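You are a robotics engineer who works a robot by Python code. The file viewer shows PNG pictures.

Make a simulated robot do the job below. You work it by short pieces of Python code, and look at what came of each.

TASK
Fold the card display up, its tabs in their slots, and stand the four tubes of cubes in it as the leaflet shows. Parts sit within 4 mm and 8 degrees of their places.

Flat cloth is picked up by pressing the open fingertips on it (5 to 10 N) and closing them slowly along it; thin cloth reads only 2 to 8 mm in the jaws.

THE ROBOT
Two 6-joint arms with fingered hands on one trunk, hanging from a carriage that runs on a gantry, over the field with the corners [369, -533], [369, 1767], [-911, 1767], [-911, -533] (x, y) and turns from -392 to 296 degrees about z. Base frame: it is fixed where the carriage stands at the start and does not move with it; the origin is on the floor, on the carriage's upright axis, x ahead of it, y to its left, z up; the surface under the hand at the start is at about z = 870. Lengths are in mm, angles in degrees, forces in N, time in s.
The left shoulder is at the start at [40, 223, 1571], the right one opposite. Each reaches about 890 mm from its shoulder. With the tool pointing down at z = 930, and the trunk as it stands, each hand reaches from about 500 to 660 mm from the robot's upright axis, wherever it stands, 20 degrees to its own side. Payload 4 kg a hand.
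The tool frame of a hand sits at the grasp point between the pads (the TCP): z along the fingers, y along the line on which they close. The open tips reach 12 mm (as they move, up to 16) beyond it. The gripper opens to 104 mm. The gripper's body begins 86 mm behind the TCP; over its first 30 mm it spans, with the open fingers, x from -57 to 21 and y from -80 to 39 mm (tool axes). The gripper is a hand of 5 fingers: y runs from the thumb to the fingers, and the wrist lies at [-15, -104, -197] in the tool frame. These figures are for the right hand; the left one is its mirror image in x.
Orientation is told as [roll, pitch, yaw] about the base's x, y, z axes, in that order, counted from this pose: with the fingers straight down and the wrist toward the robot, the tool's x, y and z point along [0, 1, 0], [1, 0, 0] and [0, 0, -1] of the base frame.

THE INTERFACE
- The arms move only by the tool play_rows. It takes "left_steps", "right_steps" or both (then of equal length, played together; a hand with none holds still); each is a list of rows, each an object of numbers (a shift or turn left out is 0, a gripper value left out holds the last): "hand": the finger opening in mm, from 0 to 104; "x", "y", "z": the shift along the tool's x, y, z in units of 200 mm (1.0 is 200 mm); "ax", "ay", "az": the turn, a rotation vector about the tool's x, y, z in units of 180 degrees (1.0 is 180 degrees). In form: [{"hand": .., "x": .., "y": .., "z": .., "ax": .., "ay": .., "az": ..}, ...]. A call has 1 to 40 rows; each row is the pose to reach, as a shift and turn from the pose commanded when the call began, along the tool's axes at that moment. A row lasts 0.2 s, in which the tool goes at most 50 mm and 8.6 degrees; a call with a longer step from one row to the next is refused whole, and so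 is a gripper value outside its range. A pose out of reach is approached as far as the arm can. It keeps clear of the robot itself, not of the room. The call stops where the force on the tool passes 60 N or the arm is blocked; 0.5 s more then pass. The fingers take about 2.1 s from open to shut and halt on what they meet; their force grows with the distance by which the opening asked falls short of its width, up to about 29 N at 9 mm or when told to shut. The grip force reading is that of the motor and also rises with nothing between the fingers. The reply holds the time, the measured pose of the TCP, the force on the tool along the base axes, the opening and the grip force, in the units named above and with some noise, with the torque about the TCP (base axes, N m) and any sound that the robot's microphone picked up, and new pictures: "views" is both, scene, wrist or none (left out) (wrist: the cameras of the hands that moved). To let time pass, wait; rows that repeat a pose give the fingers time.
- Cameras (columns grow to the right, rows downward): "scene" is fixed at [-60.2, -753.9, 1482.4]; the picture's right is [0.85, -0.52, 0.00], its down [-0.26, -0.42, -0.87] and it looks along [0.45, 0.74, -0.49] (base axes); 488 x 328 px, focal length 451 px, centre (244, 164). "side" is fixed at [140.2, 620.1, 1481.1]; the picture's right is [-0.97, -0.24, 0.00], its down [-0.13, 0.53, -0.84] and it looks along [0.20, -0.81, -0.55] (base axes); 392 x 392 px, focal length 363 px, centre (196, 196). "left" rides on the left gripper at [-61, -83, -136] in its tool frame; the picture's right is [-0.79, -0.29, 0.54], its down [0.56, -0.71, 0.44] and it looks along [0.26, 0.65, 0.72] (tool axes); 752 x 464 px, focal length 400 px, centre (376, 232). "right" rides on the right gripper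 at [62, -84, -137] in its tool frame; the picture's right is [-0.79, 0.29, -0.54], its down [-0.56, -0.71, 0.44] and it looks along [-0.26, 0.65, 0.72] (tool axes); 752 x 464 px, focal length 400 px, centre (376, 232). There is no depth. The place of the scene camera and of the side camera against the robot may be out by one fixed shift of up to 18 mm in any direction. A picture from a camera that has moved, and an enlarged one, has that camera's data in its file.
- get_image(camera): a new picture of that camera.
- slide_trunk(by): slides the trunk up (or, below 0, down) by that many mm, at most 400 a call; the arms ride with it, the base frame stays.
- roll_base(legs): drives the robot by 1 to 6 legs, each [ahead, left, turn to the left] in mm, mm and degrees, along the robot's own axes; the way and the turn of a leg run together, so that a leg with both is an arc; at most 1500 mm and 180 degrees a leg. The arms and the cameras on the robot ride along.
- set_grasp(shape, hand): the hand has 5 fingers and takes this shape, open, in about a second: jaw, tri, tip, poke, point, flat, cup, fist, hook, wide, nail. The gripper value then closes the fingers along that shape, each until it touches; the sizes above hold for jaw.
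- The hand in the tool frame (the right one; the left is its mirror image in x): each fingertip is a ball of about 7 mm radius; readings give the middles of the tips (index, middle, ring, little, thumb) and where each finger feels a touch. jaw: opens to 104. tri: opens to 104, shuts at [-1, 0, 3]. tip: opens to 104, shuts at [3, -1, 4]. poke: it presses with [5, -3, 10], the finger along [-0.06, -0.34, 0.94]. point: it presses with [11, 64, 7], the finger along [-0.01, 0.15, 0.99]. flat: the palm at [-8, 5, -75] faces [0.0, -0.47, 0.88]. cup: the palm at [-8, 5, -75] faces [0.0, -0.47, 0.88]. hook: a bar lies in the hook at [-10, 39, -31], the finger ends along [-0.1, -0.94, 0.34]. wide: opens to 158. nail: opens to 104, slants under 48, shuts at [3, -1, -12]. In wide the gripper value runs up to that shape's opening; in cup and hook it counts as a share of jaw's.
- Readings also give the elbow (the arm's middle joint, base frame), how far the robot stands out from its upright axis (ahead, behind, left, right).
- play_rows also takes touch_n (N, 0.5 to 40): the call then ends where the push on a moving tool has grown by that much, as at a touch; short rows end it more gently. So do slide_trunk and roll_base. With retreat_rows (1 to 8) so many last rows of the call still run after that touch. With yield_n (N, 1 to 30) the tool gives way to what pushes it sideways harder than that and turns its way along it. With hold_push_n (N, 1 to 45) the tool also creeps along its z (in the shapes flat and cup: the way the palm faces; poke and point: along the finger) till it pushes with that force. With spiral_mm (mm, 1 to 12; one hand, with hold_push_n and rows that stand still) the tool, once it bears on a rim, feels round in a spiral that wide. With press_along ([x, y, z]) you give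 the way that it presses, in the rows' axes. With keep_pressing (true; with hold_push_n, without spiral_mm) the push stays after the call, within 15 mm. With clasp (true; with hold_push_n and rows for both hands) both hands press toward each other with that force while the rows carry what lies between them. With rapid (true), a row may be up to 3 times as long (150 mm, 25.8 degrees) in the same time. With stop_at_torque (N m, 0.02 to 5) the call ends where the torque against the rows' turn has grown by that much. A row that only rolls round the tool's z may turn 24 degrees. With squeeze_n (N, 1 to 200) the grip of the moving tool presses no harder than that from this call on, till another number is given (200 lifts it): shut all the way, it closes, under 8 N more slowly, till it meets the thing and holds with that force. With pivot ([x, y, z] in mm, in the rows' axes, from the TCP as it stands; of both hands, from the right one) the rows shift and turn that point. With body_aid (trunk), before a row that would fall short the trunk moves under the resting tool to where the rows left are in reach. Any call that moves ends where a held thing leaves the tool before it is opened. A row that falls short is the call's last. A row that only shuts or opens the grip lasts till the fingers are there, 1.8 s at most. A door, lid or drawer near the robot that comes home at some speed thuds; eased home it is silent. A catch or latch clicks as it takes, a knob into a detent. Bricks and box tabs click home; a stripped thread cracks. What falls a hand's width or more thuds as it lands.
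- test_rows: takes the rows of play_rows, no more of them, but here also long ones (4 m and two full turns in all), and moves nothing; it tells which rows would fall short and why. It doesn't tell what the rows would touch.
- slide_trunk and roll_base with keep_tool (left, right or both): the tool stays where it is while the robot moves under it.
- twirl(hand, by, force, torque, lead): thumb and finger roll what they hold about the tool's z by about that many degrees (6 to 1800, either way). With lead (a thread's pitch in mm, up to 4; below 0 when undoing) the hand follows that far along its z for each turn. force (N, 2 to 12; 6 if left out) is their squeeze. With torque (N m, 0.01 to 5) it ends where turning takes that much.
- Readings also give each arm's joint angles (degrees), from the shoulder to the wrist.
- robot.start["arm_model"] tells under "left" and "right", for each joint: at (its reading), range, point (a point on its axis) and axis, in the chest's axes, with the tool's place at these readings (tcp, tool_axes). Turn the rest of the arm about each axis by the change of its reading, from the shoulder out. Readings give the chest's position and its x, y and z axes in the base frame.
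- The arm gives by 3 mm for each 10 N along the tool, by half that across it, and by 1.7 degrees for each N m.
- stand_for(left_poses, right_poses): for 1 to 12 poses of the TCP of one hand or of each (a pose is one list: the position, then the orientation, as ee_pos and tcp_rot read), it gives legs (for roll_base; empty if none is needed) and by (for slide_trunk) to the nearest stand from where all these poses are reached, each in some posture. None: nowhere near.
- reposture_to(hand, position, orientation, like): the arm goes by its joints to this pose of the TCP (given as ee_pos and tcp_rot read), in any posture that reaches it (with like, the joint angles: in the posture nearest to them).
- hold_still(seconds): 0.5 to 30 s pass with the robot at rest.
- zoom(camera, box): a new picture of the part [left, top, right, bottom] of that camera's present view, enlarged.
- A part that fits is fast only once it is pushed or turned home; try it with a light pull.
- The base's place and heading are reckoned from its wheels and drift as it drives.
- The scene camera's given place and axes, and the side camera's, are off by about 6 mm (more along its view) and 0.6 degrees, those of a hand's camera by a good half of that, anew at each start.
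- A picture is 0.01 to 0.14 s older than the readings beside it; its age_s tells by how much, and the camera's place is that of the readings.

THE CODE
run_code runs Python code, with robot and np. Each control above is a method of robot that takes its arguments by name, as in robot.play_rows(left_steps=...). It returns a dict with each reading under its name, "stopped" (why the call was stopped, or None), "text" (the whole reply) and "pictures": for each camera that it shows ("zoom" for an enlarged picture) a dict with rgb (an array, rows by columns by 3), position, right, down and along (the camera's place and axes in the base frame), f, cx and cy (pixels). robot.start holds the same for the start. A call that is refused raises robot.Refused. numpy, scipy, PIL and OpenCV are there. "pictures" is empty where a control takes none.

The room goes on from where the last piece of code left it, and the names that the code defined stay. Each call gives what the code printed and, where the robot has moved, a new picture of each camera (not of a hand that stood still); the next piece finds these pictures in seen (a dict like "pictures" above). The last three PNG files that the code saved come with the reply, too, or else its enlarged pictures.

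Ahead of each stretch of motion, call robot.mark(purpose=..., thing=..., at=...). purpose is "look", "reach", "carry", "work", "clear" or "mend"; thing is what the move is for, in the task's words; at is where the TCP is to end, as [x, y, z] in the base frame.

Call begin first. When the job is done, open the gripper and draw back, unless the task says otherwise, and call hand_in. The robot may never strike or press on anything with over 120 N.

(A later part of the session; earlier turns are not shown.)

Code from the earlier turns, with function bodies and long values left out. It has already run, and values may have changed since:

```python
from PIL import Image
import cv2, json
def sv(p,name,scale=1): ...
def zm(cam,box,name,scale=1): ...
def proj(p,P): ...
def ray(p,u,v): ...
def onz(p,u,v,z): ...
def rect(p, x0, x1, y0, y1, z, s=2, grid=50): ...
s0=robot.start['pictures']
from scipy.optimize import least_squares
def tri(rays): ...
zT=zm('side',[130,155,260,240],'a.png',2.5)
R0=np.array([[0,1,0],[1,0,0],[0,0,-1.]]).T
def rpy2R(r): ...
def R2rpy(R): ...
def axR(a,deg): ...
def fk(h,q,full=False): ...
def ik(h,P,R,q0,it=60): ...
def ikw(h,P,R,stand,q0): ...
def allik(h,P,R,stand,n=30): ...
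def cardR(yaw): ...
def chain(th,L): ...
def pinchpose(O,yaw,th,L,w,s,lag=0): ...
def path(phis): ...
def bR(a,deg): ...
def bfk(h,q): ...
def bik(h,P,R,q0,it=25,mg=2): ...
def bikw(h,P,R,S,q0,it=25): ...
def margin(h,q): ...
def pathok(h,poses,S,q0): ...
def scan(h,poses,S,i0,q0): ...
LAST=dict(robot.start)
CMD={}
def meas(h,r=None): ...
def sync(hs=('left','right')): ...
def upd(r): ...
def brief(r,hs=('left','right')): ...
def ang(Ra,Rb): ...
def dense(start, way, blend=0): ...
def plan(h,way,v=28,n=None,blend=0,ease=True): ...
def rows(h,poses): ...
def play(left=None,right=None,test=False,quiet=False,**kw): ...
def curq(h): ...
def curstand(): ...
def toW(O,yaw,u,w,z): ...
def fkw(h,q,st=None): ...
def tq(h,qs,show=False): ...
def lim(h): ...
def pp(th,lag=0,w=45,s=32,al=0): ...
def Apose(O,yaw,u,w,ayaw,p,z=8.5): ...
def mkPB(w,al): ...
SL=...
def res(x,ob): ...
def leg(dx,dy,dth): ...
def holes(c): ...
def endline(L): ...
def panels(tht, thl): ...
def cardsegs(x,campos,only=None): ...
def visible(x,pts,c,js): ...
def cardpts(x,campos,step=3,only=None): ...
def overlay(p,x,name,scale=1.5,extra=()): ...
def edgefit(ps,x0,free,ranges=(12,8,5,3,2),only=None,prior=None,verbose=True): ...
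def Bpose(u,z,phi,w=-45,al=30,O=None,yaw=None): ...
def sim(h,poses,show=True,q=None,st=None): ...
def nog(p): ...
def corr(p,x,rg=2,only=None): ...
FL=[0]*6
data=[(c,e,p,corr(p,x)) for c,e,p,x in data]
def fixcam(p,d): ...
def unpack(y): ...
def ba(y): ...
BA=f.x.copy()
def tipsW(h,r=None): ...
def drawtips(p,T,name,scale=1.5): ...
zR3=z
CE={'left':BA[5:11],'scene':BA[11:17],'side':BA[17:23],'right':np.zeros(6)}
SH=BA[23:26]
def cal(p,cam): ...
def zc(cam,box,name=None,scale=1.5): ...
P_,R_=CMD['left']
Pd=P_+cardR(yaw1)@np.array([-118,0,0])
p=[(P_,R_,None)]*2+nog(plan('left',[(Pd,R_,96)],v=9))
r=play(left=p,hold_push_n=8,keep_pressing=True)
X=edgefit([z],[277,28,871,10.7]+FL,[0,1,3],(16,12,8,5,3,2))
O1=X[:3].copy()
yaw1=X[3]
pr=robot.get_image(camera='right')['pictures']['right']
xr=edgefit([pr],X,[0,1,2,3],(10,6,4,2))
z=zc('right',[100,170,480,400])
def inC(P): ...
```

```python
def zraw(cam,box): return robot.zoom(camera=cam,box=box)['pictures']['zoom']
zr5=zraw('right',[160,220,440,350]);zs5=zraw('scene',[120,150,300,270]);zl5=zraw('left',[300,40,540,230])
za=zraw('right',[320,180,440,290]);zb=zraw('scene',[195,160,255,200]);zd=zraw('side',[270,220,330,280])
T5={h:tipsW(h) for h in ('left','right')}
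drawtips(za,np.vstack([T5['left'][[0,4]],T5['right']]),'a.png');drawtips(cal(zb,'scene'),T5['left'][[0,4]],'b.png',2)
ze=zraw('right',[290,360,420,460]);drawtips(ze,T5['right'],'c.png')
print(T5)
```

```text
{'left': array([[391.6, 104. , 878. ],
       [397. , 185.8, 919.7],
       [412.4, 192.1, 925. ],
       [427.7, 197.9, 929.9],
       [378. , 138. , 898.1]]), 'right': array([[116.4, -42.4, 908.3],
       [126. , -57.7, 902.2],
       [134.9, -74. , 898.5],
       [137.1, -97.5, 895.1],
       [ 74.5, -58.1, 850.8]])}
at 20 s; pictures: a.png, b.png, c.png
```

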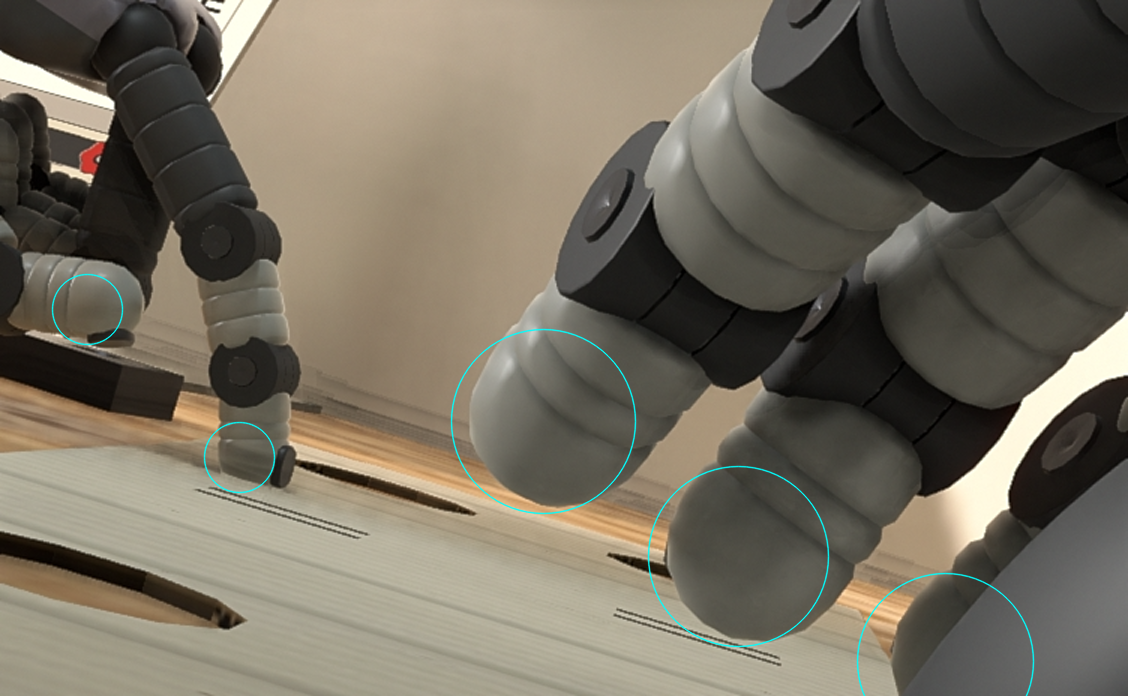

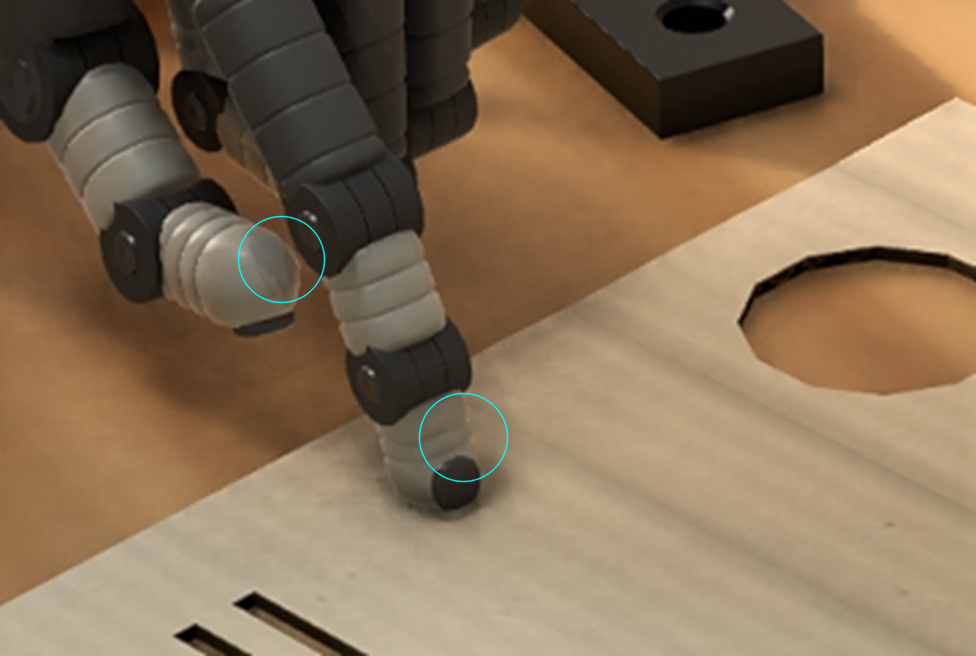

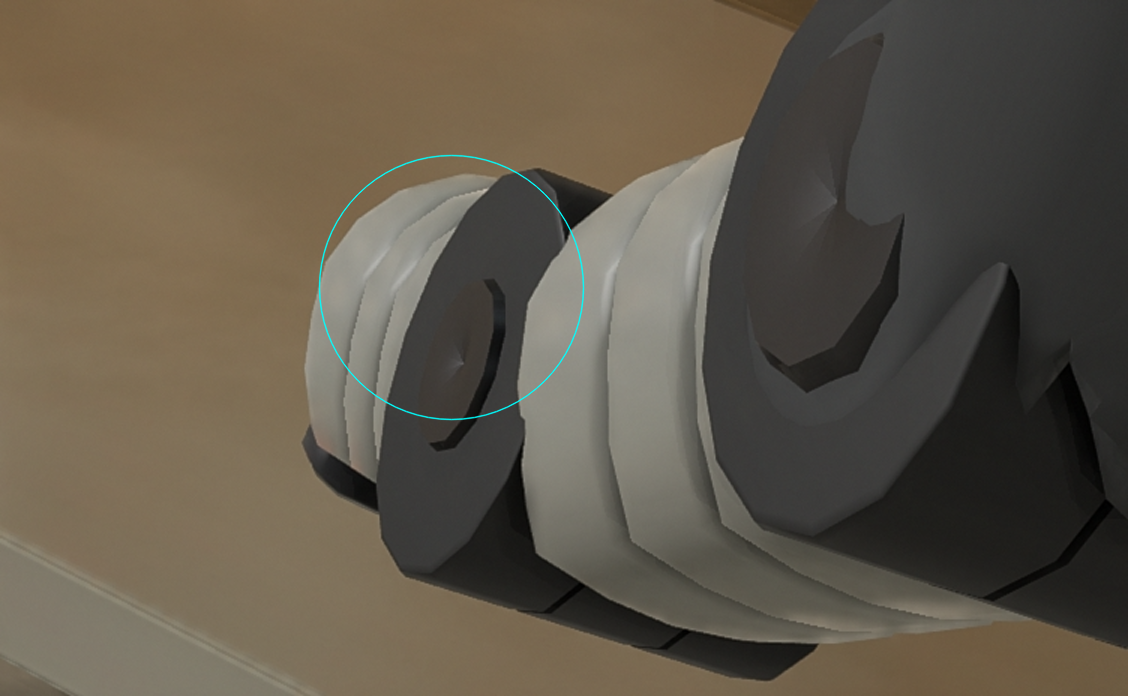

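```python
x1=edgefit([zr5],xr,range(4),(8,5,3,2));x2=edgefit([zs5],[296,28,847,15]+FL,range(4),(16,12,8,5,3,2));x3=edgefit([zl5],[291,13,862,14]+FL,range(4),(16,12,8,5,3,2))
x4=edgefit([zR3],[401,52,872,10.5]+FL,range(4),(10,8,5,3,2))
data2=[(c,e,0,p,cc) for c,e,p,cc in data]+[('right',1,1,zr5,corr(zr5,x1)),('scene',0,1,zs5,corr(zs5,x2)),('left',1,1,zl5,corr(zl5,x3)),('right',1,0,zR3,corr(zR3,x4))]
T0=tipsW('left',robot.start)
pts=[('right',1,za,T5['right'][0],np.array([556,420])/1.5,.8),('right',1,za,T5['right'][1],np.array([752,554])/1.5,.8),('right',1,ze,T5['right'][4],np.array([450,320])/1.5,1.5),
     ('right',1,za,T5['left'][0],np.array([254,447])/1.5,1.5),('right',1,za,T5['left'][4],np.array([105,298])/1.5,1.5),
     ('scene',1,zb,T5['left'][0],np.array([430,468])/2,1.3),('scene',1,zb,T5['left'][4],np.array([252,277])/2,1.3),
     ('left',0,s0['left'],T0[0],np.array([553,308])/1.5,1),('left',0,s0['left'],T0[1],np.array([505,339])/1.5,1)]
def unpack(y):
    return [y[:4],y[4:8]],y[8],{'left':y[9:15],'scene':y[15:21],'side':y[21:27],'right':y[27:33]},y[33:36],y[36:39]
def ba(y,parts=False):
    xs_,s,ce,sh,od=unpack(y);o=[]
    # world = present odometry frame; left pictures from before the drive get the odometry error
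    for c,e,k,p,(m,tg,n) in data2:
        q=fixcam(p,ce[c]);x=xs_[k]
        if c in('scene','side'): q['position']=q['position']+sh
        P=x[:3]+s*m@cardR(x[3]).T
        if e==0 and c=='left': P=(P-[0,130,0])@cardR(od[2]).T+[od[0],od[1]+130,0]
        o.append(((proj(q,P)-tg)*n).sum(1)/(0.7*np.sqrt(len(m)/10)))
    for c,e,p,Pw,uv,sg in pts:
        q=fixcam(p,ce[c])
        if c in('scene','side'): q['position']=q['position']+sh
        o.append((proj(q,Pw)-uv)/p['f']*((Pw-p['position'])@p['along'])/sg)
    o+=[ce['left']/[2.5,2.5,5,.35,.35,.35],ce['right']/[2.5,2.5,5,.35,.35,.35],ce['scene']/[4,4,8,.6,.6,.6],ce['side']/[4,4,8,.6,.6,.6],sh/10,od/[2,2,.2],[(xs_[0][2]-870.5)/1,(xs_[1][2]-xs_[0][2])/.2]]
    return [round(float((np.array(a)**2).sum()),1) for a in o] if parts else np.concatenate(o)
f=least_squares(ba,np.r_[400,52,871,10.5,292,22,871,14.3,.99,np.zeros(30)]);np.set_printoptions(precision=3);print(unpack(f.x),f.cost);print(ba(f.x,True))
print(np.sqrt(np.diag(np.linalg.inv(f.jac.T@f.jac)))[:9]);BA2=f.x.copy();np.set_printoptions(precision=1)
```

```text
fit [293.6, 21.3, 872.0, 14.2, 0.0, 0.0, 0.0, 0.0, 0.0, 0.0] n 516 inl 360
fit [301.1, 29.0, 846.2, 14.7, 0.0, 0.0, 0.0, 0.0, 0.0, 0.0] n 649 inl 627
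fit [290.7, 18.1, 868.4, 14.0, 0.0, 0.0, 0.0, 0.0, 0.0, 0.0] n 155 inl 145
fit [396.0, 51.0, 873.7, 9.0, 0.0, 0.0, 0.0, 0.0, 0.0, 0.0] n 580 inl 432
([array([395.704,  53.314, 871.5  ,  10.689]), array([288.993,  22.172, 871.555,  14.57 ])], np.float64(0.9793882185786537), {'left': array([-0.606, -2.823, -9.232, -0.72 ,  0.337, -0.331]), 'scene': array([-2.856, -1.2  ,  6.503,  0.332, -0.152,  0.453]), 'side': array([-0.027, -2.87 ,  9.534, -0.152,  0.246,  0.314]), 'right': array([ 1.936,  0.255,  0.766, -0.001, -0.75 , -0.279])}, array([-3.138, -1.594,  8.278]), array([-0.088, -2.21 ,  0.046])) 149.04065832328953
[13.6, 29.5, 75.7, 8.6, 3.9, 5.3, 5.1, 3.0, 16.8, 6.3, 26.1, 54.1, 0.3, 0.3, 1.5, 2.2, 1.6, 10.6, 4.1, 3.5, 1.4, 10.8, 5.9, 2.2, 2.4, 0.8, 1.3, 1.1]
[0.52  0.454 0.377 0.105 0.519 0.491 0.369 0.106 0.002]
at 20 s; pictures: none, as the robot has not moved
```

```python
data3=data2[:-1]
hp=[i for i,d in enumerate(data3) if d[0] in('left','right')]
def ba3(y,parts=False):
    xs_,s,ce,sh,od=unpack(y);o=[];nz=y[39:].reshape(-1,6)
    for i,(c,e,k,p,(m,tg,n)) in enumerate(data3):
        q=fixcam(p,ce[c]+(nz[hp.index(i)] if i in hp else 0));x=xs_[k]
        if c in('scene','side'): q['position']=q['position']+sh
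        P=x[:3]+s*m@cardR(x[3]).T
        if e==0 and c=='left': P=(P-[0,130,0])@cardR(od[2]).T+[od[0],od[1]+130,0]
        o.append(((proj(q,P)-tg)*n).sum(1)/(0.8*np.sqrt(len(m)/8)))
    for c,e,p,Pw,uv,sg in pts:
        q=fixcam(p,ce[c])
        if c in('scene','side'): q['position']=q['position']+sh
        o.append((proj(q,Pw)-uv)/p['f']*((Pw-p['position'])@p['along'])/sg)
    o+=[ce['left']/[2.5,2.5,5,.35,.35,.35],ce['right']/[2.5,2.5,5,.35,.35,.35],ce['scene']/[4,4,8,.6,.6,.6],ce['side']/[4,4,8,.6,.6,.6],sh/10,od/[2,2,.2],[(xs_[0][2]-870.8)/1,(xs_[1][2]-xs_[0][2])/.2],(nz/[.6,.6,.6,.15,.15,.15]).ravel()]
    return [round(float((np.array(a)**2).sum()),1) for a in o] if parts else np.concatenate(o)
f=least_squares(ba3,np.r_[BA2,np.zeros(6*len(hp))]);np.set_printoptions(precision=3);print(unpack(f.x),f.cost);print(ba3(f.x,True))
print(np.sqrt(np.diag(np.linalg.inv(f.jac.T@f.jac)))[:9]);BA3=f.x.copy();np.set_printoptions(precision=1)
```

```text
([array([397.781,  52.721, 871.292,  10.706]), array([291.444,  23.483, 871.283,  14.505])], np.float64(0.9801494925437897), {'left': array([-0.993, -0.8  , -8.358, -0.47 ,  0.085, -0.339]), 'scene': array([-2.384, -1.953,  5.694,  0.248, -0.158,  0.503]), 'side': array([ 0.143, -2.295, 10.268, -0.143,  0.239,  0.302]), 'right': array([ 0.311,  0.338,  3.309, -0.073, -0.42 , -0.194])}, array([-1.258, -1.354,  9.365]), array([-0.253, -0.15 ,  0.019])) 36.68765798380762
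[2.6, 4.5, 3.2, 3.8, 1.6, 3.3, 3.2, 1.8, 5.7, 3.1, 5.6, 0.2, 0.1, 0.4, 0.6, 0.6, 3.4, 0.3, 0.0, 0.2, 5.9, 2.3, 2.0, 2.4, 0.9, 0.0, 0.2, 15.3]
[0.772 0.815 0.524 0.177 0.87  0.81  0.528 0.16  0.003]
at 20 s; pictures: none, as the robot has not moved
```

```python
xs_,SC,CE,SH,_=unpack(BA3)
HW=78.1;BL=136.6;TALL=(55.1,62.0,53.4);LOW=(31.9,62.0,30.4)
SL={k:[(u*SC,w*SC) for u,w in v] for k,v in SL.items()}
def holes(c):
    a=np.radians(15+30*np.arange(13));return [np.c_[c+22.85*np.cos(a),w+22.85*np.sin(a)] for w in (-38.2,38.2)]
def endline(L):
    return np.array([(L,-HW),(L,-52.6),(L+3,-50.5),(L+3,-26),(L,-24),(L,24),(L+3,26),(L+3,50.5),(L,52.6),(L,HW)])
O1=xs_[1][:3].copy();yaw1=xs_[1][3];X=np.r_[O1,yaw1,FL]
WB=-42;AL=30
def pb(th,lag=0,s=32): return pp(th,lag,WB,s,AL)
Pg,Rg=pb((10,15,15))
robot.mark(purpose='reach',thing='tall flap of the card display',at=[float(v) for v in Pg])
p1=plan('right',[(*Bpose(-170,4,40,WB+4),58),(*Bpose(-137,2,40,WB),58)],v=14,blend=15)
Pi=p1[-1][0]
p2=[(Pi+(Pg-Pi)*t,Rg,g) for t,g in zip((.06,.18,.33,.5,.66,.8,.92,1,1,1,1,1),(54,47,40,32,24,17,10,4,0,0,0,0))]
o=sim('right',p1+p2,False);print(o[:,6].max(),o[:,7].max())
r=play(right=p1+p2,squeeze_n=20)
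print([inC(t) for t in tipsW('right')])
z=zc('scene',[110,190,230,290],'a.png',2);z2=zc('side',[170,200,310,340],'b.png',2.3)
```

```text
0.1508354804410926 4.826327897470989
right off target [-1.9 -1.4  2. ] 0.4
t 25.4 stopped: None
  right [166.8, -53.1, 931.9] [29.6, -50.3, 14.8] F [-1.8, -1.0, 0.8] M [-0.01, -0.01, 0.07] w 1.1 gf 19.7 q [-33.4, 19.2, 0.0, 70.4, 148.6, -68.2, -129.8]
  | left_mean force: [2.52, 0.63, 8.47]
  | left_still pressing with: 8
  | left_touch: [[-11.9, 62.2, 3.8], -, -, -, -]
  | right_mean force: [-1.55, -1.17, 0.38]
  | right_touch: [[5.3, -4.8, 2.7], [-9.6, -3.8, 4.6], [-26.8, -2.5, 2.4], -, [0.0, -8.1, 0.1]]
  | right joints allow a turn about the tool's z of: [70.0, -100.0]
  | robot x, y, heading: [11.6, 129.3, -3.1]
  | chest position: [10.9, 130.2, 1535.9]
[array([-141.,  -37.,   60.]), array([-133.6,  -50.3,   56.7]), array([-127.6,  -65.5,   54.4]), array([-130.6,  -86.6,   54.7]), array([-147. ,  -42.4,   49. ])]
at 25 s; pictures: scene, right, side, a.png, b.png
```

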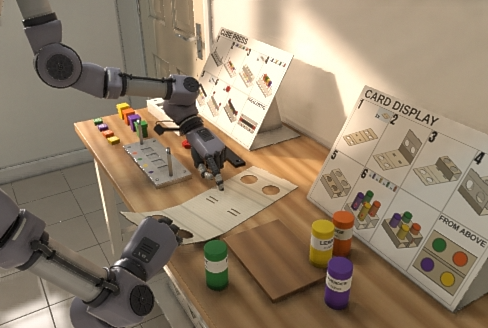

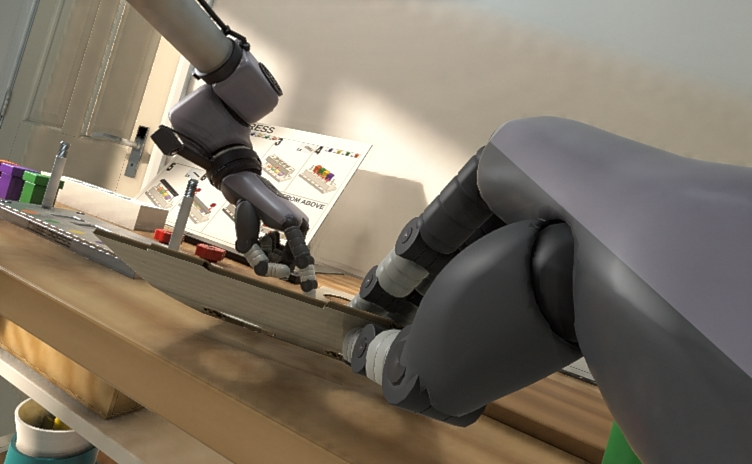

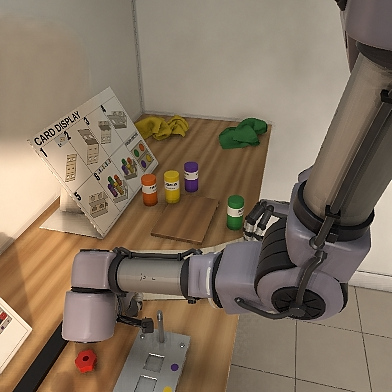

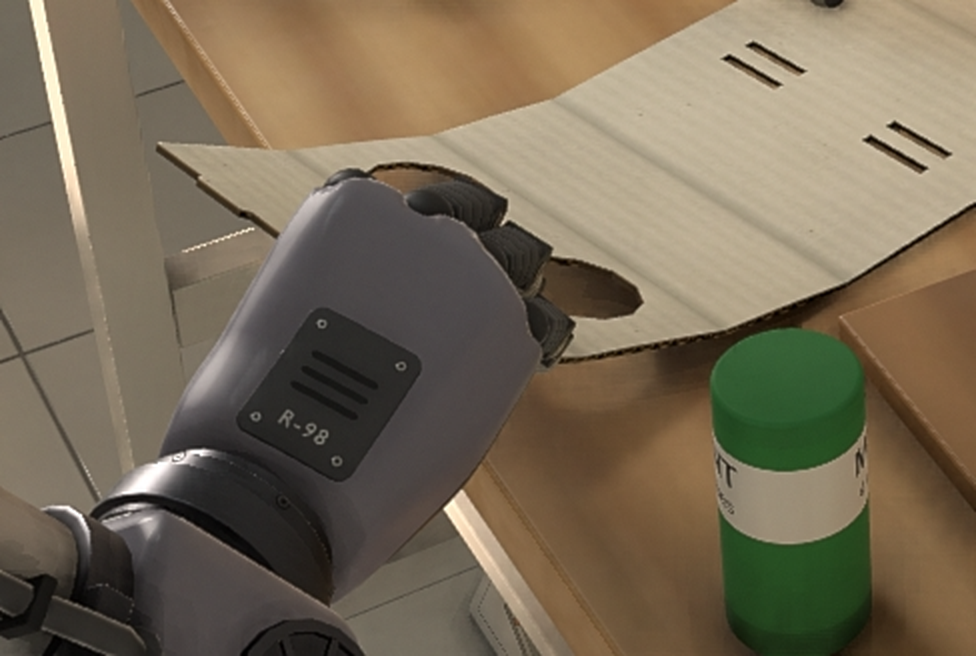

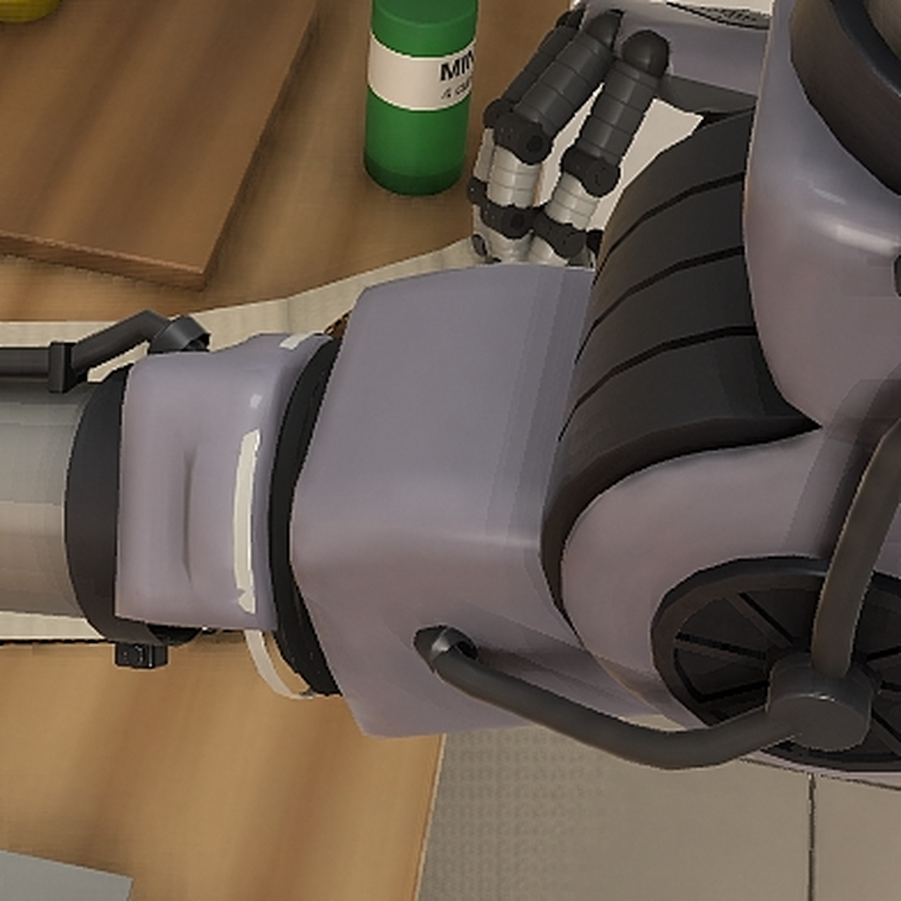

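```python
def pinchrel(X,h='right',L=TALL):
    P_,R_=meas(h);q=cardR(X[3]).T@(P_-X[:3]);pts,phi=chain(X[4:7],L);e=(pts[3]-pts[2])/L[2];m=np.array([e[1],-e[0]])
    d=q[[0,2]]-pts[2];yv=cardR(X[3]).T@R_[:,1]
    return dict(s=round(d@e,1),off=round(d@m,1),w=round(q[1],1),phi_plate=round(phi,1),phi_hand=round(np.degrees(np.arctan2(yv[0],yv[2]))%360,1))
z=zc('scene',[110,150,310,284]);zr=zc('right',[70,180,420,400])
X=edgefit([z],np.r_[O1,yaw1,12,13,12,0,0,0],[0,1,3,4,5,6],(10,6,4,2));overlay(z,X,'a.png',2.2);print(pinchrel(X))
Xr=edgefit([z,zr],X,[0,1,3,4,5,6],(6,4,2));overlay(zr,Xr,'b.png');print(pinchrel(Xr))
```

```text
fit [291.5, 23.6, 871.3, 14.4, 11.6, 10.8, 7.3, 0.0, 0.0, 0.0] n 625 inl 601
{'s': np.float64(37.7), 'off': np.float64(8.4), 'w': np.float64(-43.3), 'phi_plate': np.float64(29.7), 'phi_hand': np.float64(39.7)}
fit [291.7, 23.2, 871.3, 14.5, 11.8, 10.9, 7.1, 0.0, 0.0, 0.0] n 919 inl 791
{'s': np.float64(37.7), 'off': np.float64(7.8), 'w': np.float64(-42.6), 'phi_plate': np.float64(29.8), 'phi_hand': np.float64(39.7)}
at 25 s; pictures: a.png, b.png
```

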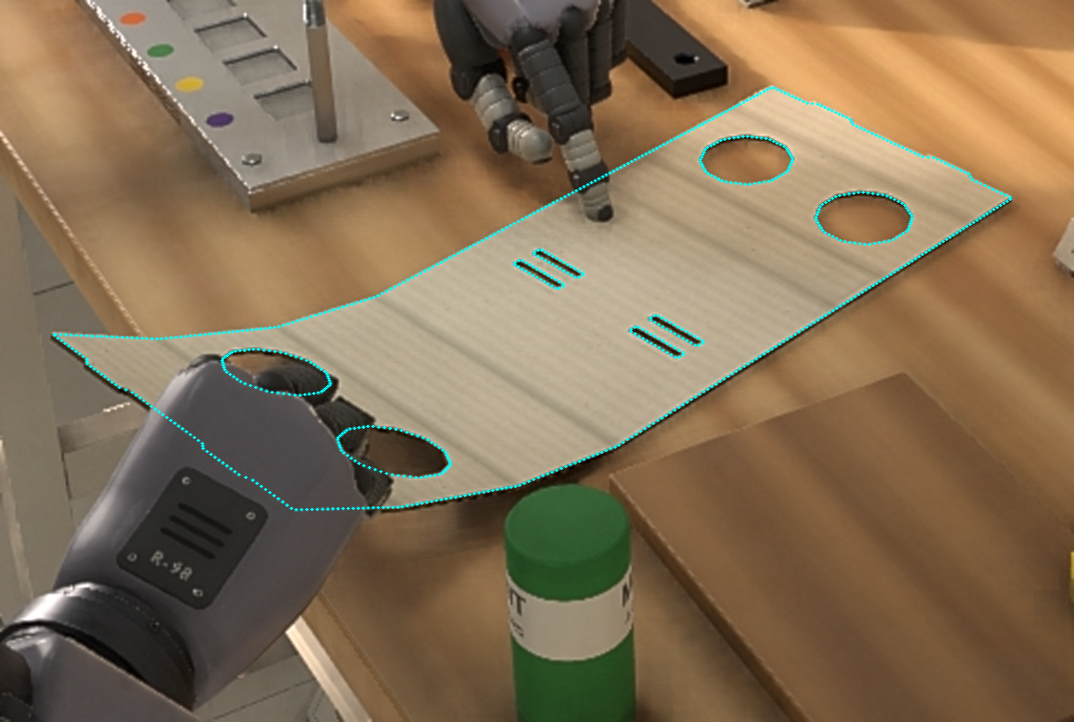

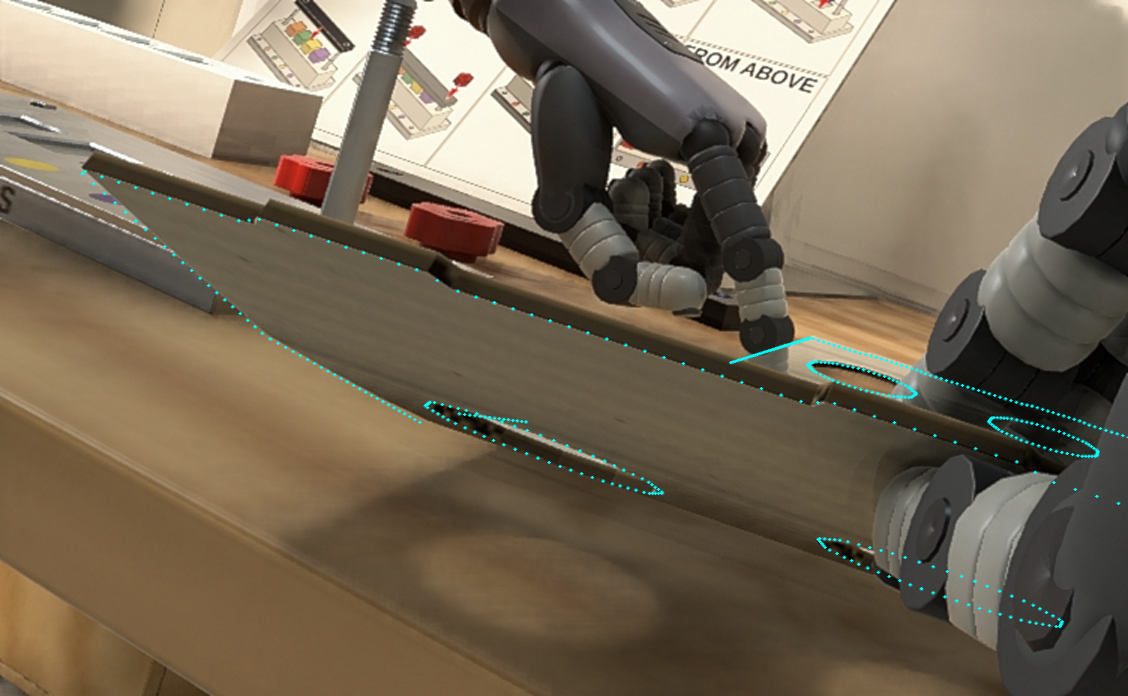

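```python
def gp(th,s,off,lag,w,al,L=TALL,O=None,yaw=None):
    O=O1 if O is None else O;yaw=yaw1 if yaw is None else yaw
    pts,phi=chain(th,L);e=(pts[3]-pts[2])/L[2];m=np.array([e[1],-e[0]]);q=pts[2]+s*e+off*m
    return toW(O,yaw,q[0],w,q[1]),cardR(yaw)@axR([0,1,0],phi+lag-90)@R0@axR([0,1,0],al)
def thpath(keys,step=4):
    out=[]
    for a,b in zip(keys[:-1],keys[1:]):
        a=np.array(a,float);b=np.array(b,float);n=max(int(np.ceil(max(abs((b-a)[:3].sum()),np.abs(b-a)[:3].max())/step)),1)
        out+=[a+(b-a)*(i+1)/n for i in range(n)]
    return out
cm=cardR(yaw1).T@(CMD['right'][0]-O1);print(cm,inC(meas('right')[0]))
ths=thpath([(11.8,10.9,7.1),(12,20,20),(8,46,46)],3.5)
p=[(*gp(t,37,7,10.3,-42,30),0) for t in ths]
o=sim('right',p,False);print(len(p),o[:,6].max(),o[:,7].max(),inC(p[0][0]))
robot.mark(purpose='work',thing='tall flap of the card display',at=[float(v) for v in p[-1][0]])
r=play(right=p+[p[-1]]*2)
z=zc('scene',[110,150,310,284]);zr=cal(robot.get_image(camera='right')['pictures']['right'],'right')
X=edgefit([z,zr],np.r_[O1,yaw1,8,46,42,0,0,0],[0,1,3,4,5,6],(12,8,6,4,2));overlay(z,X,'a.png',2.2);overlay(zr,X,'b.png');print(pinchrel(X))
```

```text
[-137.6  -42.    58.6] [-139.9  -42.9   60.6]
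21 0.04410683199842492 12.12509203702406 [-137.8  -42.    62.5]
right off target [-2.4 -1.  -0.3] 0.4
t 30.8 stopped: None
  right [224.4, -37.6, 964.0] [29.7, 20.1, 14.2] F [-0.3, -0.9, 1.5] M [0.0, -0.07, 0.04] w 0.0 gf 19.9 q [-27.6, -1.1, 0.0, 117.3, 28.2, -78.9, -6.5]
  | left_mean force: [1.77, 0.17, 8.52]
  | left_still pressing with: 8
  | left_touch: [[-12.0, 62.5, 4.3], -, -, -, -]
  | right_mean force: [-0.8, -0.9, 1.29]
  | right_touch: [[5.0, -5.7, 4.4], [-11.8, -2.5, 5.1], [-27.0, -1.6, 3.1], -, [2.1, -9.7, 1.2]]
  | right joints allow a turn about the tool's z of: [20.0, -90.0]
  | robot x, y, heading: [11.7, 129.3, -3.1]
  | chest position: [11.0, 130.3, 1535.9]
fit [292.2, 24.8, 871.3, 13.7, 4.4, 49.8, 40.0, 0.0, 0.0, 0.0] n 1024 inl 737
{'s': np.float64(38.9), 'off': np.float64(7.6), 'w': np.float64(-44.5), 'phi_plate': np.float64(94.2), 'phi_hand': np.float64(110.1)}
at 31 s; pictures: scene, right, side, a.png, b.png
```

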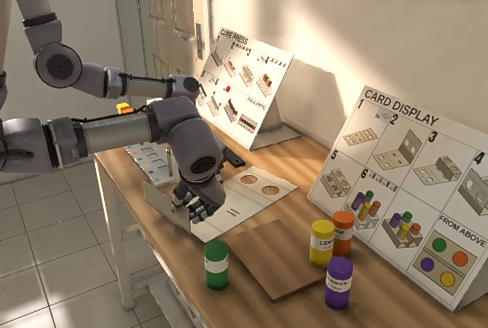

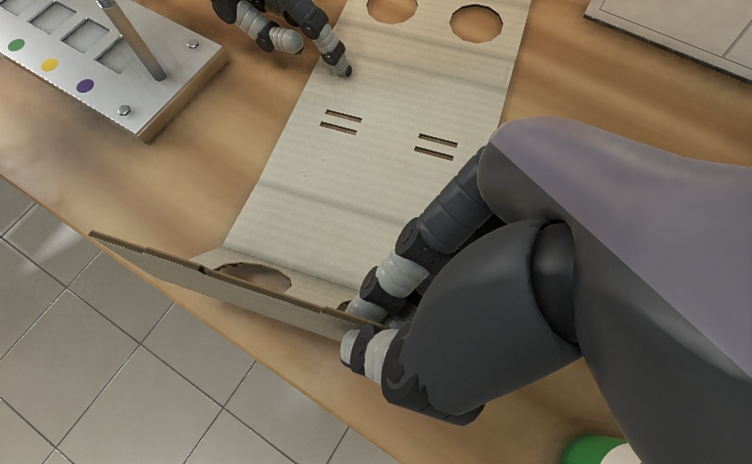

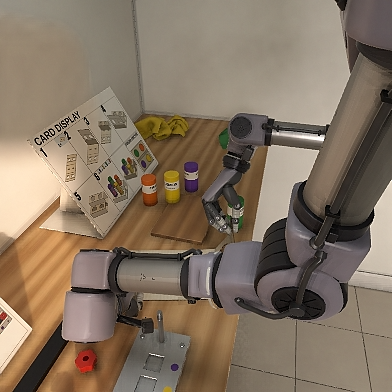

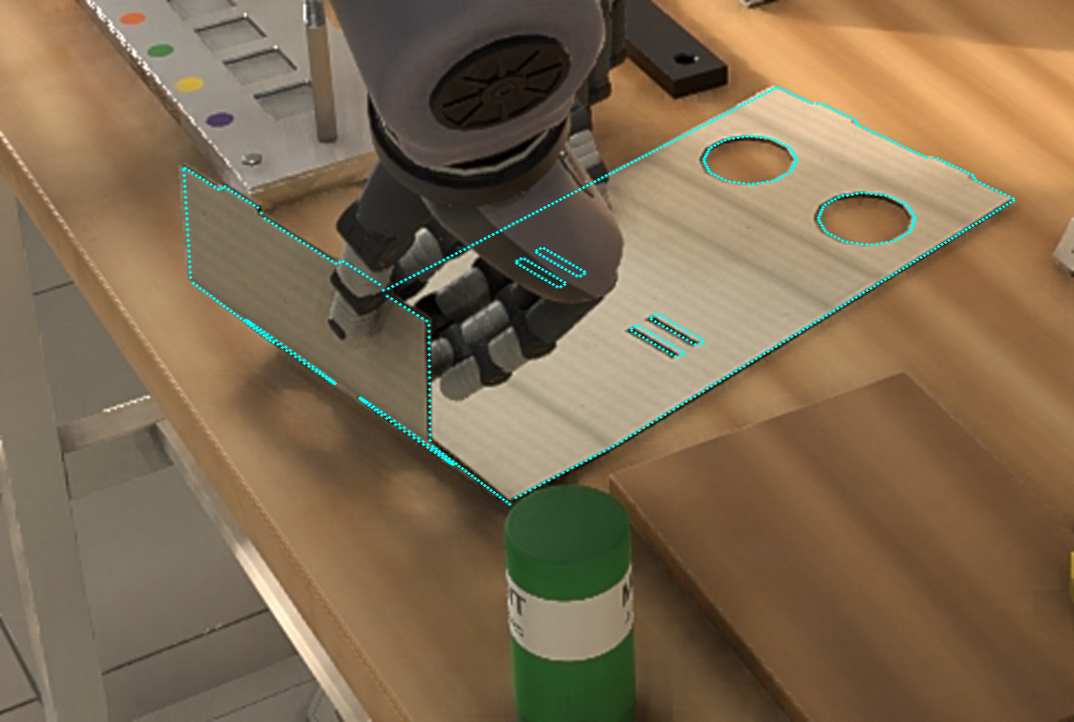

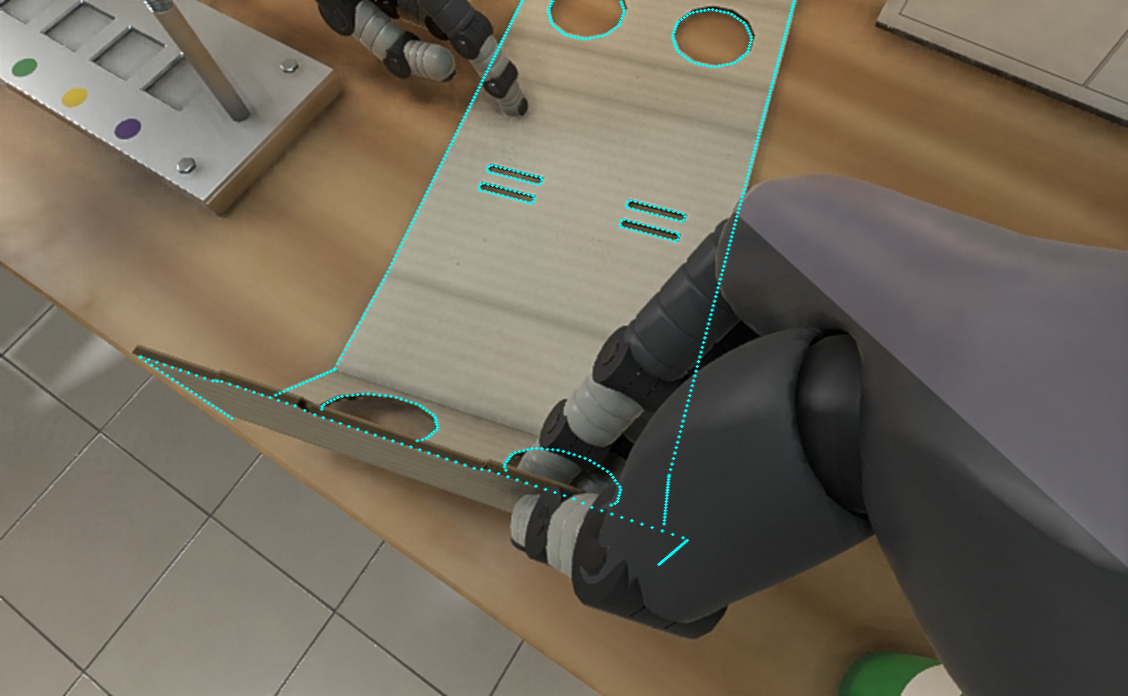

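```python
O1=X[:3].copy();yaw1=X[3]
keys=[(4.4,49.8,40,16),(4,60,62,14),(3,70,82,5),(2,78,98,-12)]
ths=thpath(keys,4.5)
p=[(*gp(t[:3],38.5,7.6,t[3],-44,30),0) for t in ths]
o=sim('right',p);print(inC(CMD['right'][0]),inC(p[0][0]),inC(p[-1][0]))
play(right=p,test=True);
```

```text
[[ -25   -2  116   26  -83   -4    0    4]
 [ -23   -3  114   24  -87   -2    0    4]
 [ -20   -4  112   21  -91   -1    0    4]
 [ -17   -5  110   19  -94    1    0    3]
 [ -15   -6  107   17  -97    2    0    3]
 [ -12   -7  104   16 -100    3    0    3]
 [ -10   -7  101   14 -103    5    0    3]
 [  -7   -8   97   13 -105    6    0    3]
 [  -5   -8   94   12 -107    7    0    3]
 [  -3   -8   91   11 -108    8    0    3]
 [  -1   -8   87   11 -109    9    0    3]
 [   1   -8   84   10 -110   10    0    4]
 [   3   -8   80   10 -111   11    0    4]
 [   5   -8   76    9 -111   12    0    4]
 [   7   -8   72    9 -112   13    0    4]
 [   8   -8   69    9 -111   13    0    2]
 [  10   -8   67    9 -111   13    0    2]
 [  11   -8   65    9 -111   14    0    2]
 [  12   -8   62    9 -110   14    0    2]
 [  13   -8   60    9 -110   14    0    3]
 [  14   -8   57    9 -109   15    0    3]]
[-78.2 -44.1  93. ] [-77.1 -44.   92.3] [-27.1 -44.   56.7]
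every row is in reach
right fingertips at the last pose, as now bent (base frame): [[272.0, -18.0, 930.0], [269.0, -32.0, 926.0], [266.0, -48.0, 921.0], [274.0, -68.0, 925.0], [269.0, -23.0, 942.0]]
at 31 s; pictures: scene, side
```

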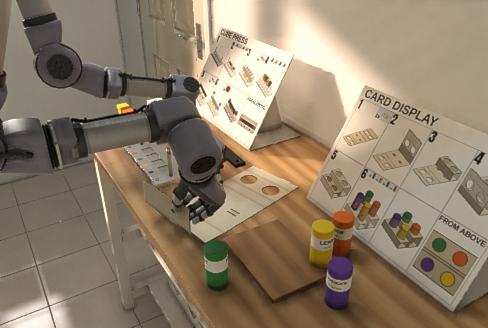

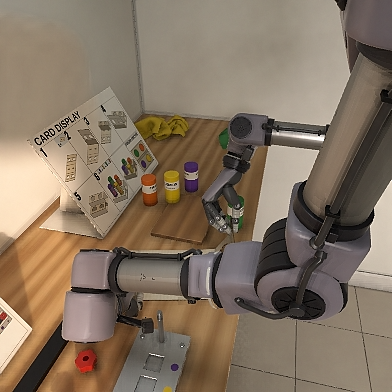

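```python
robot.mark(purpose='work',thing='tall flap of the card display',at=[float(v) for v in p[-1][0]])
r=play(right=p+[p[-1]]*2,touch_n=10)
z=zc('scene',[110,150,310,284]);zr=cal(robot.get_image(camera='right')['pictures']['right'],'right')
X=edgefit([z,zr],np.r_[O1,yaw1,2,80,88,0,0,0],[0,1,3,4,5,6],(16,12,8,6,4,2));overlay(z,X,'a.png',2.2);overlay(zr,X,'b.png');print(pinchrel(X))
```

```text
right off target [-2.   1.1  0.7] 0.3
t 35.6 stopped: None
  right [274.4, -23.3, 928.7] [29.6, 76.1, 13.1] F [-1.1, -1.4, 3.9] M [0.02, 0.06, -0.01] w 0.0 gf 19.8 q [13.5, -8.2, 0.0, 58.2, 8.7, -109.9, 14.6]
  | left_mean force: [0.78, 0.05, 9.26]
  | left_still pressing with: 8
  | left_touch: [[-12.3, 61.9, 3.7], -, -, -, -]
  | right_mean force: [-0.58, -1.49, 3.42]
  | right_touch: [[6.7, -4.8, 2.6], [-9.5, -6.2, 1.5], [-25.9, -6.0, -0.1], -, [1.0, -8.3, 2.3]]
  | right joints allow a turn about the tool's z of: [10.0, -50.0]
  | robot x, y, heading: [11.6, 129.3, -3.1]
  | chest position: [10.9, 130.2, 1535.9]
fit [290.7, 24.7, 871.3, 13.8, 2.8, 72.3, 100.7, 0.0, 0.0, 0.0] n 767 inl 597
{'s': np.float64(43.2), 'off': np.float64(8.4), 'w': np.float64(-42.7), 'phi_plate': np.float64(175.9), 'phi_hand': np.float64(166.1)}
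at 36 s; pictures: scene, right, side, a.png, b.png
```

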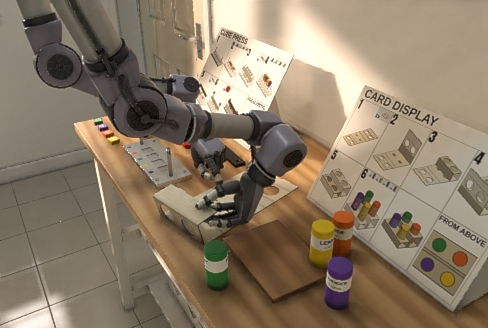

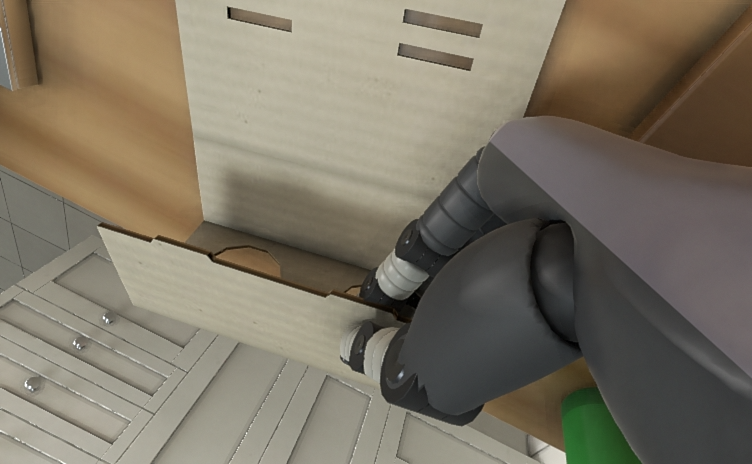

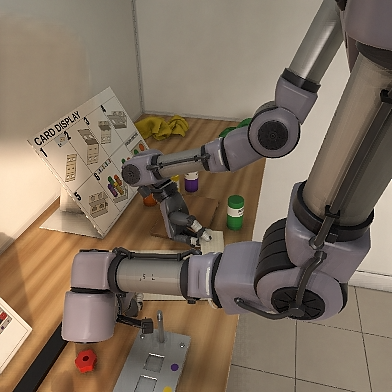

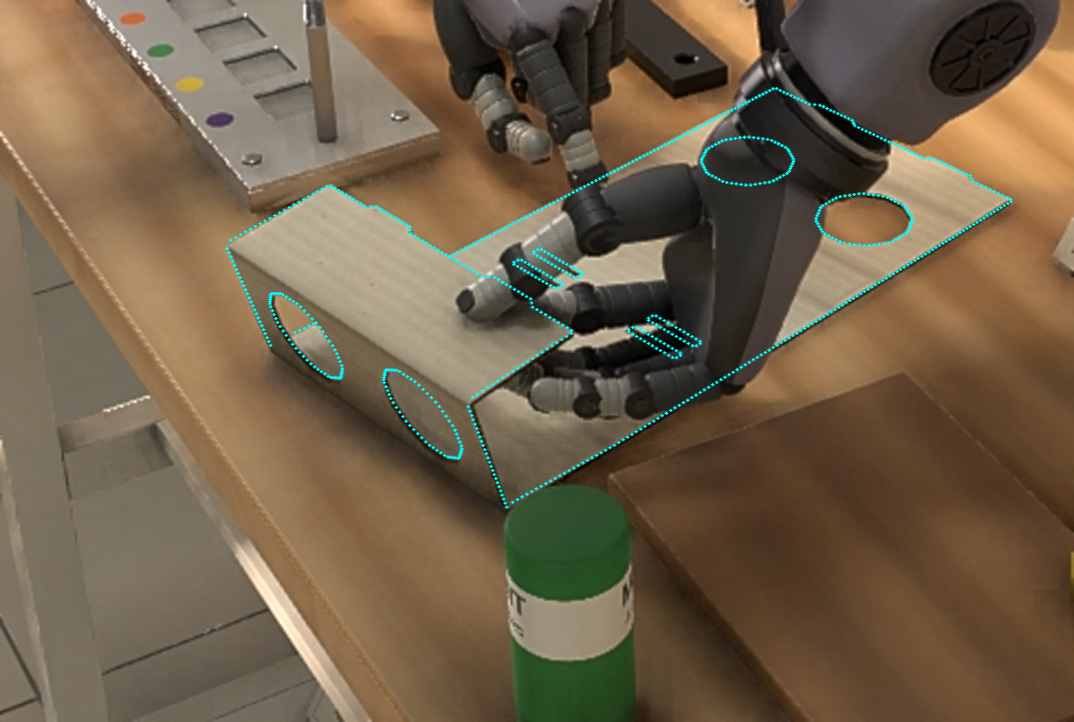

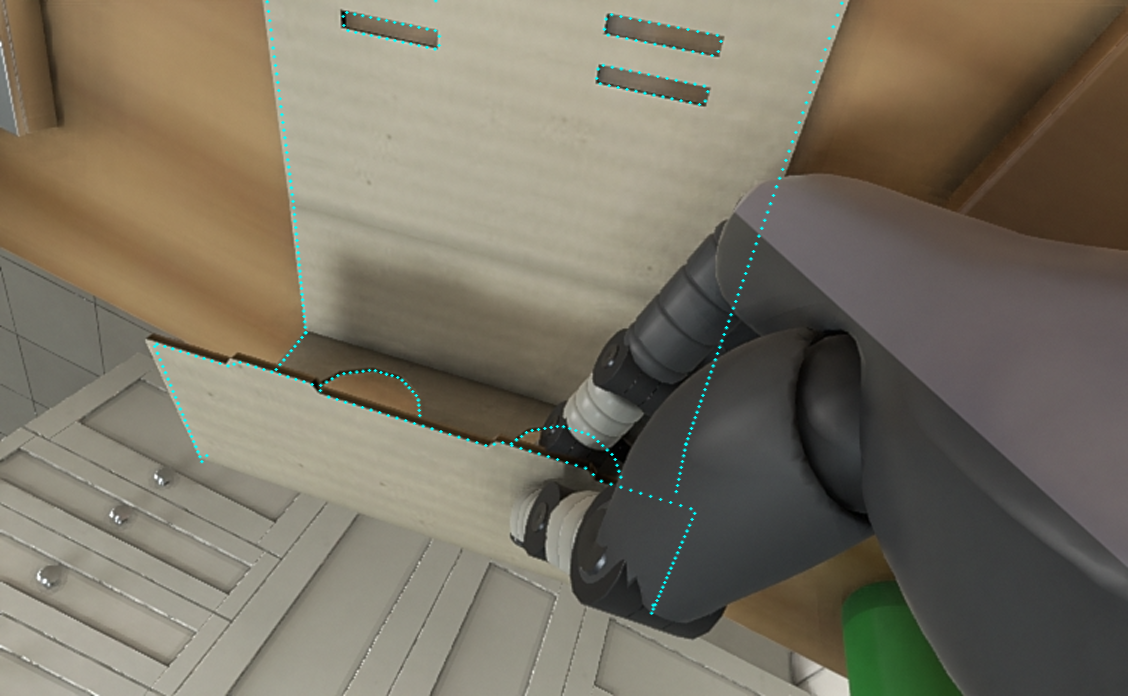

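```python
O1=X[:3].copy();yaw1=X[3];X_bent=X.copy()
P_,R_=CMD['right']
robot.mark(purpose='clear',thing='tall flap of the card display',at=[float(v) for v in P_-R_[:,1]*17])
p=[(P_-R_[:,1]*d,R_,g) for d,g in ((2,6),(5,12),(9,19),(13,26),(16,32),(17,34),(17,34),(17,34))]
r=play(right=p)
z=zc('scene',[110,150,310,284]);zr=cal(robot.get_image(camera='right')['pictures']['right'],'right');sv(z,'a.png',2.2)
```

```text
right off target [-2.   0.3 -0. ] 0.1
t 37.7 stopped: None
  right [270.4, -25.0, 944.5] [29.5, 76.0, 13.2] F [-0.8, -1.1, 0.7] M [0.01, -0.03, -0.01] w 42.3 gf 0.1 q [11.3, -8.5, 0.0, 64.4, 8.4, -113.7, 15.0]
  | left_mean force: [0.97, -0.94, 7.17]
  | left_still pressing with: 8
  | left_touch: [[-11.7, 63.3, 4.0], -, -, -, -]
  | right_mean force: [-0.39, -0.46, 0.2]
  | right_touch: [-, -, -, -, [0.4, -29.4, -1.8]]
  | right joints allow a turn about the tool's z of: [10.0, -60.0]
  | robot x, y, heading: [11.6, 129.3, -3.1]
  | chest position: [10.8, 130.3, 1535.9]
at 38 s; pictures: scene, right, left, side, a.png
```

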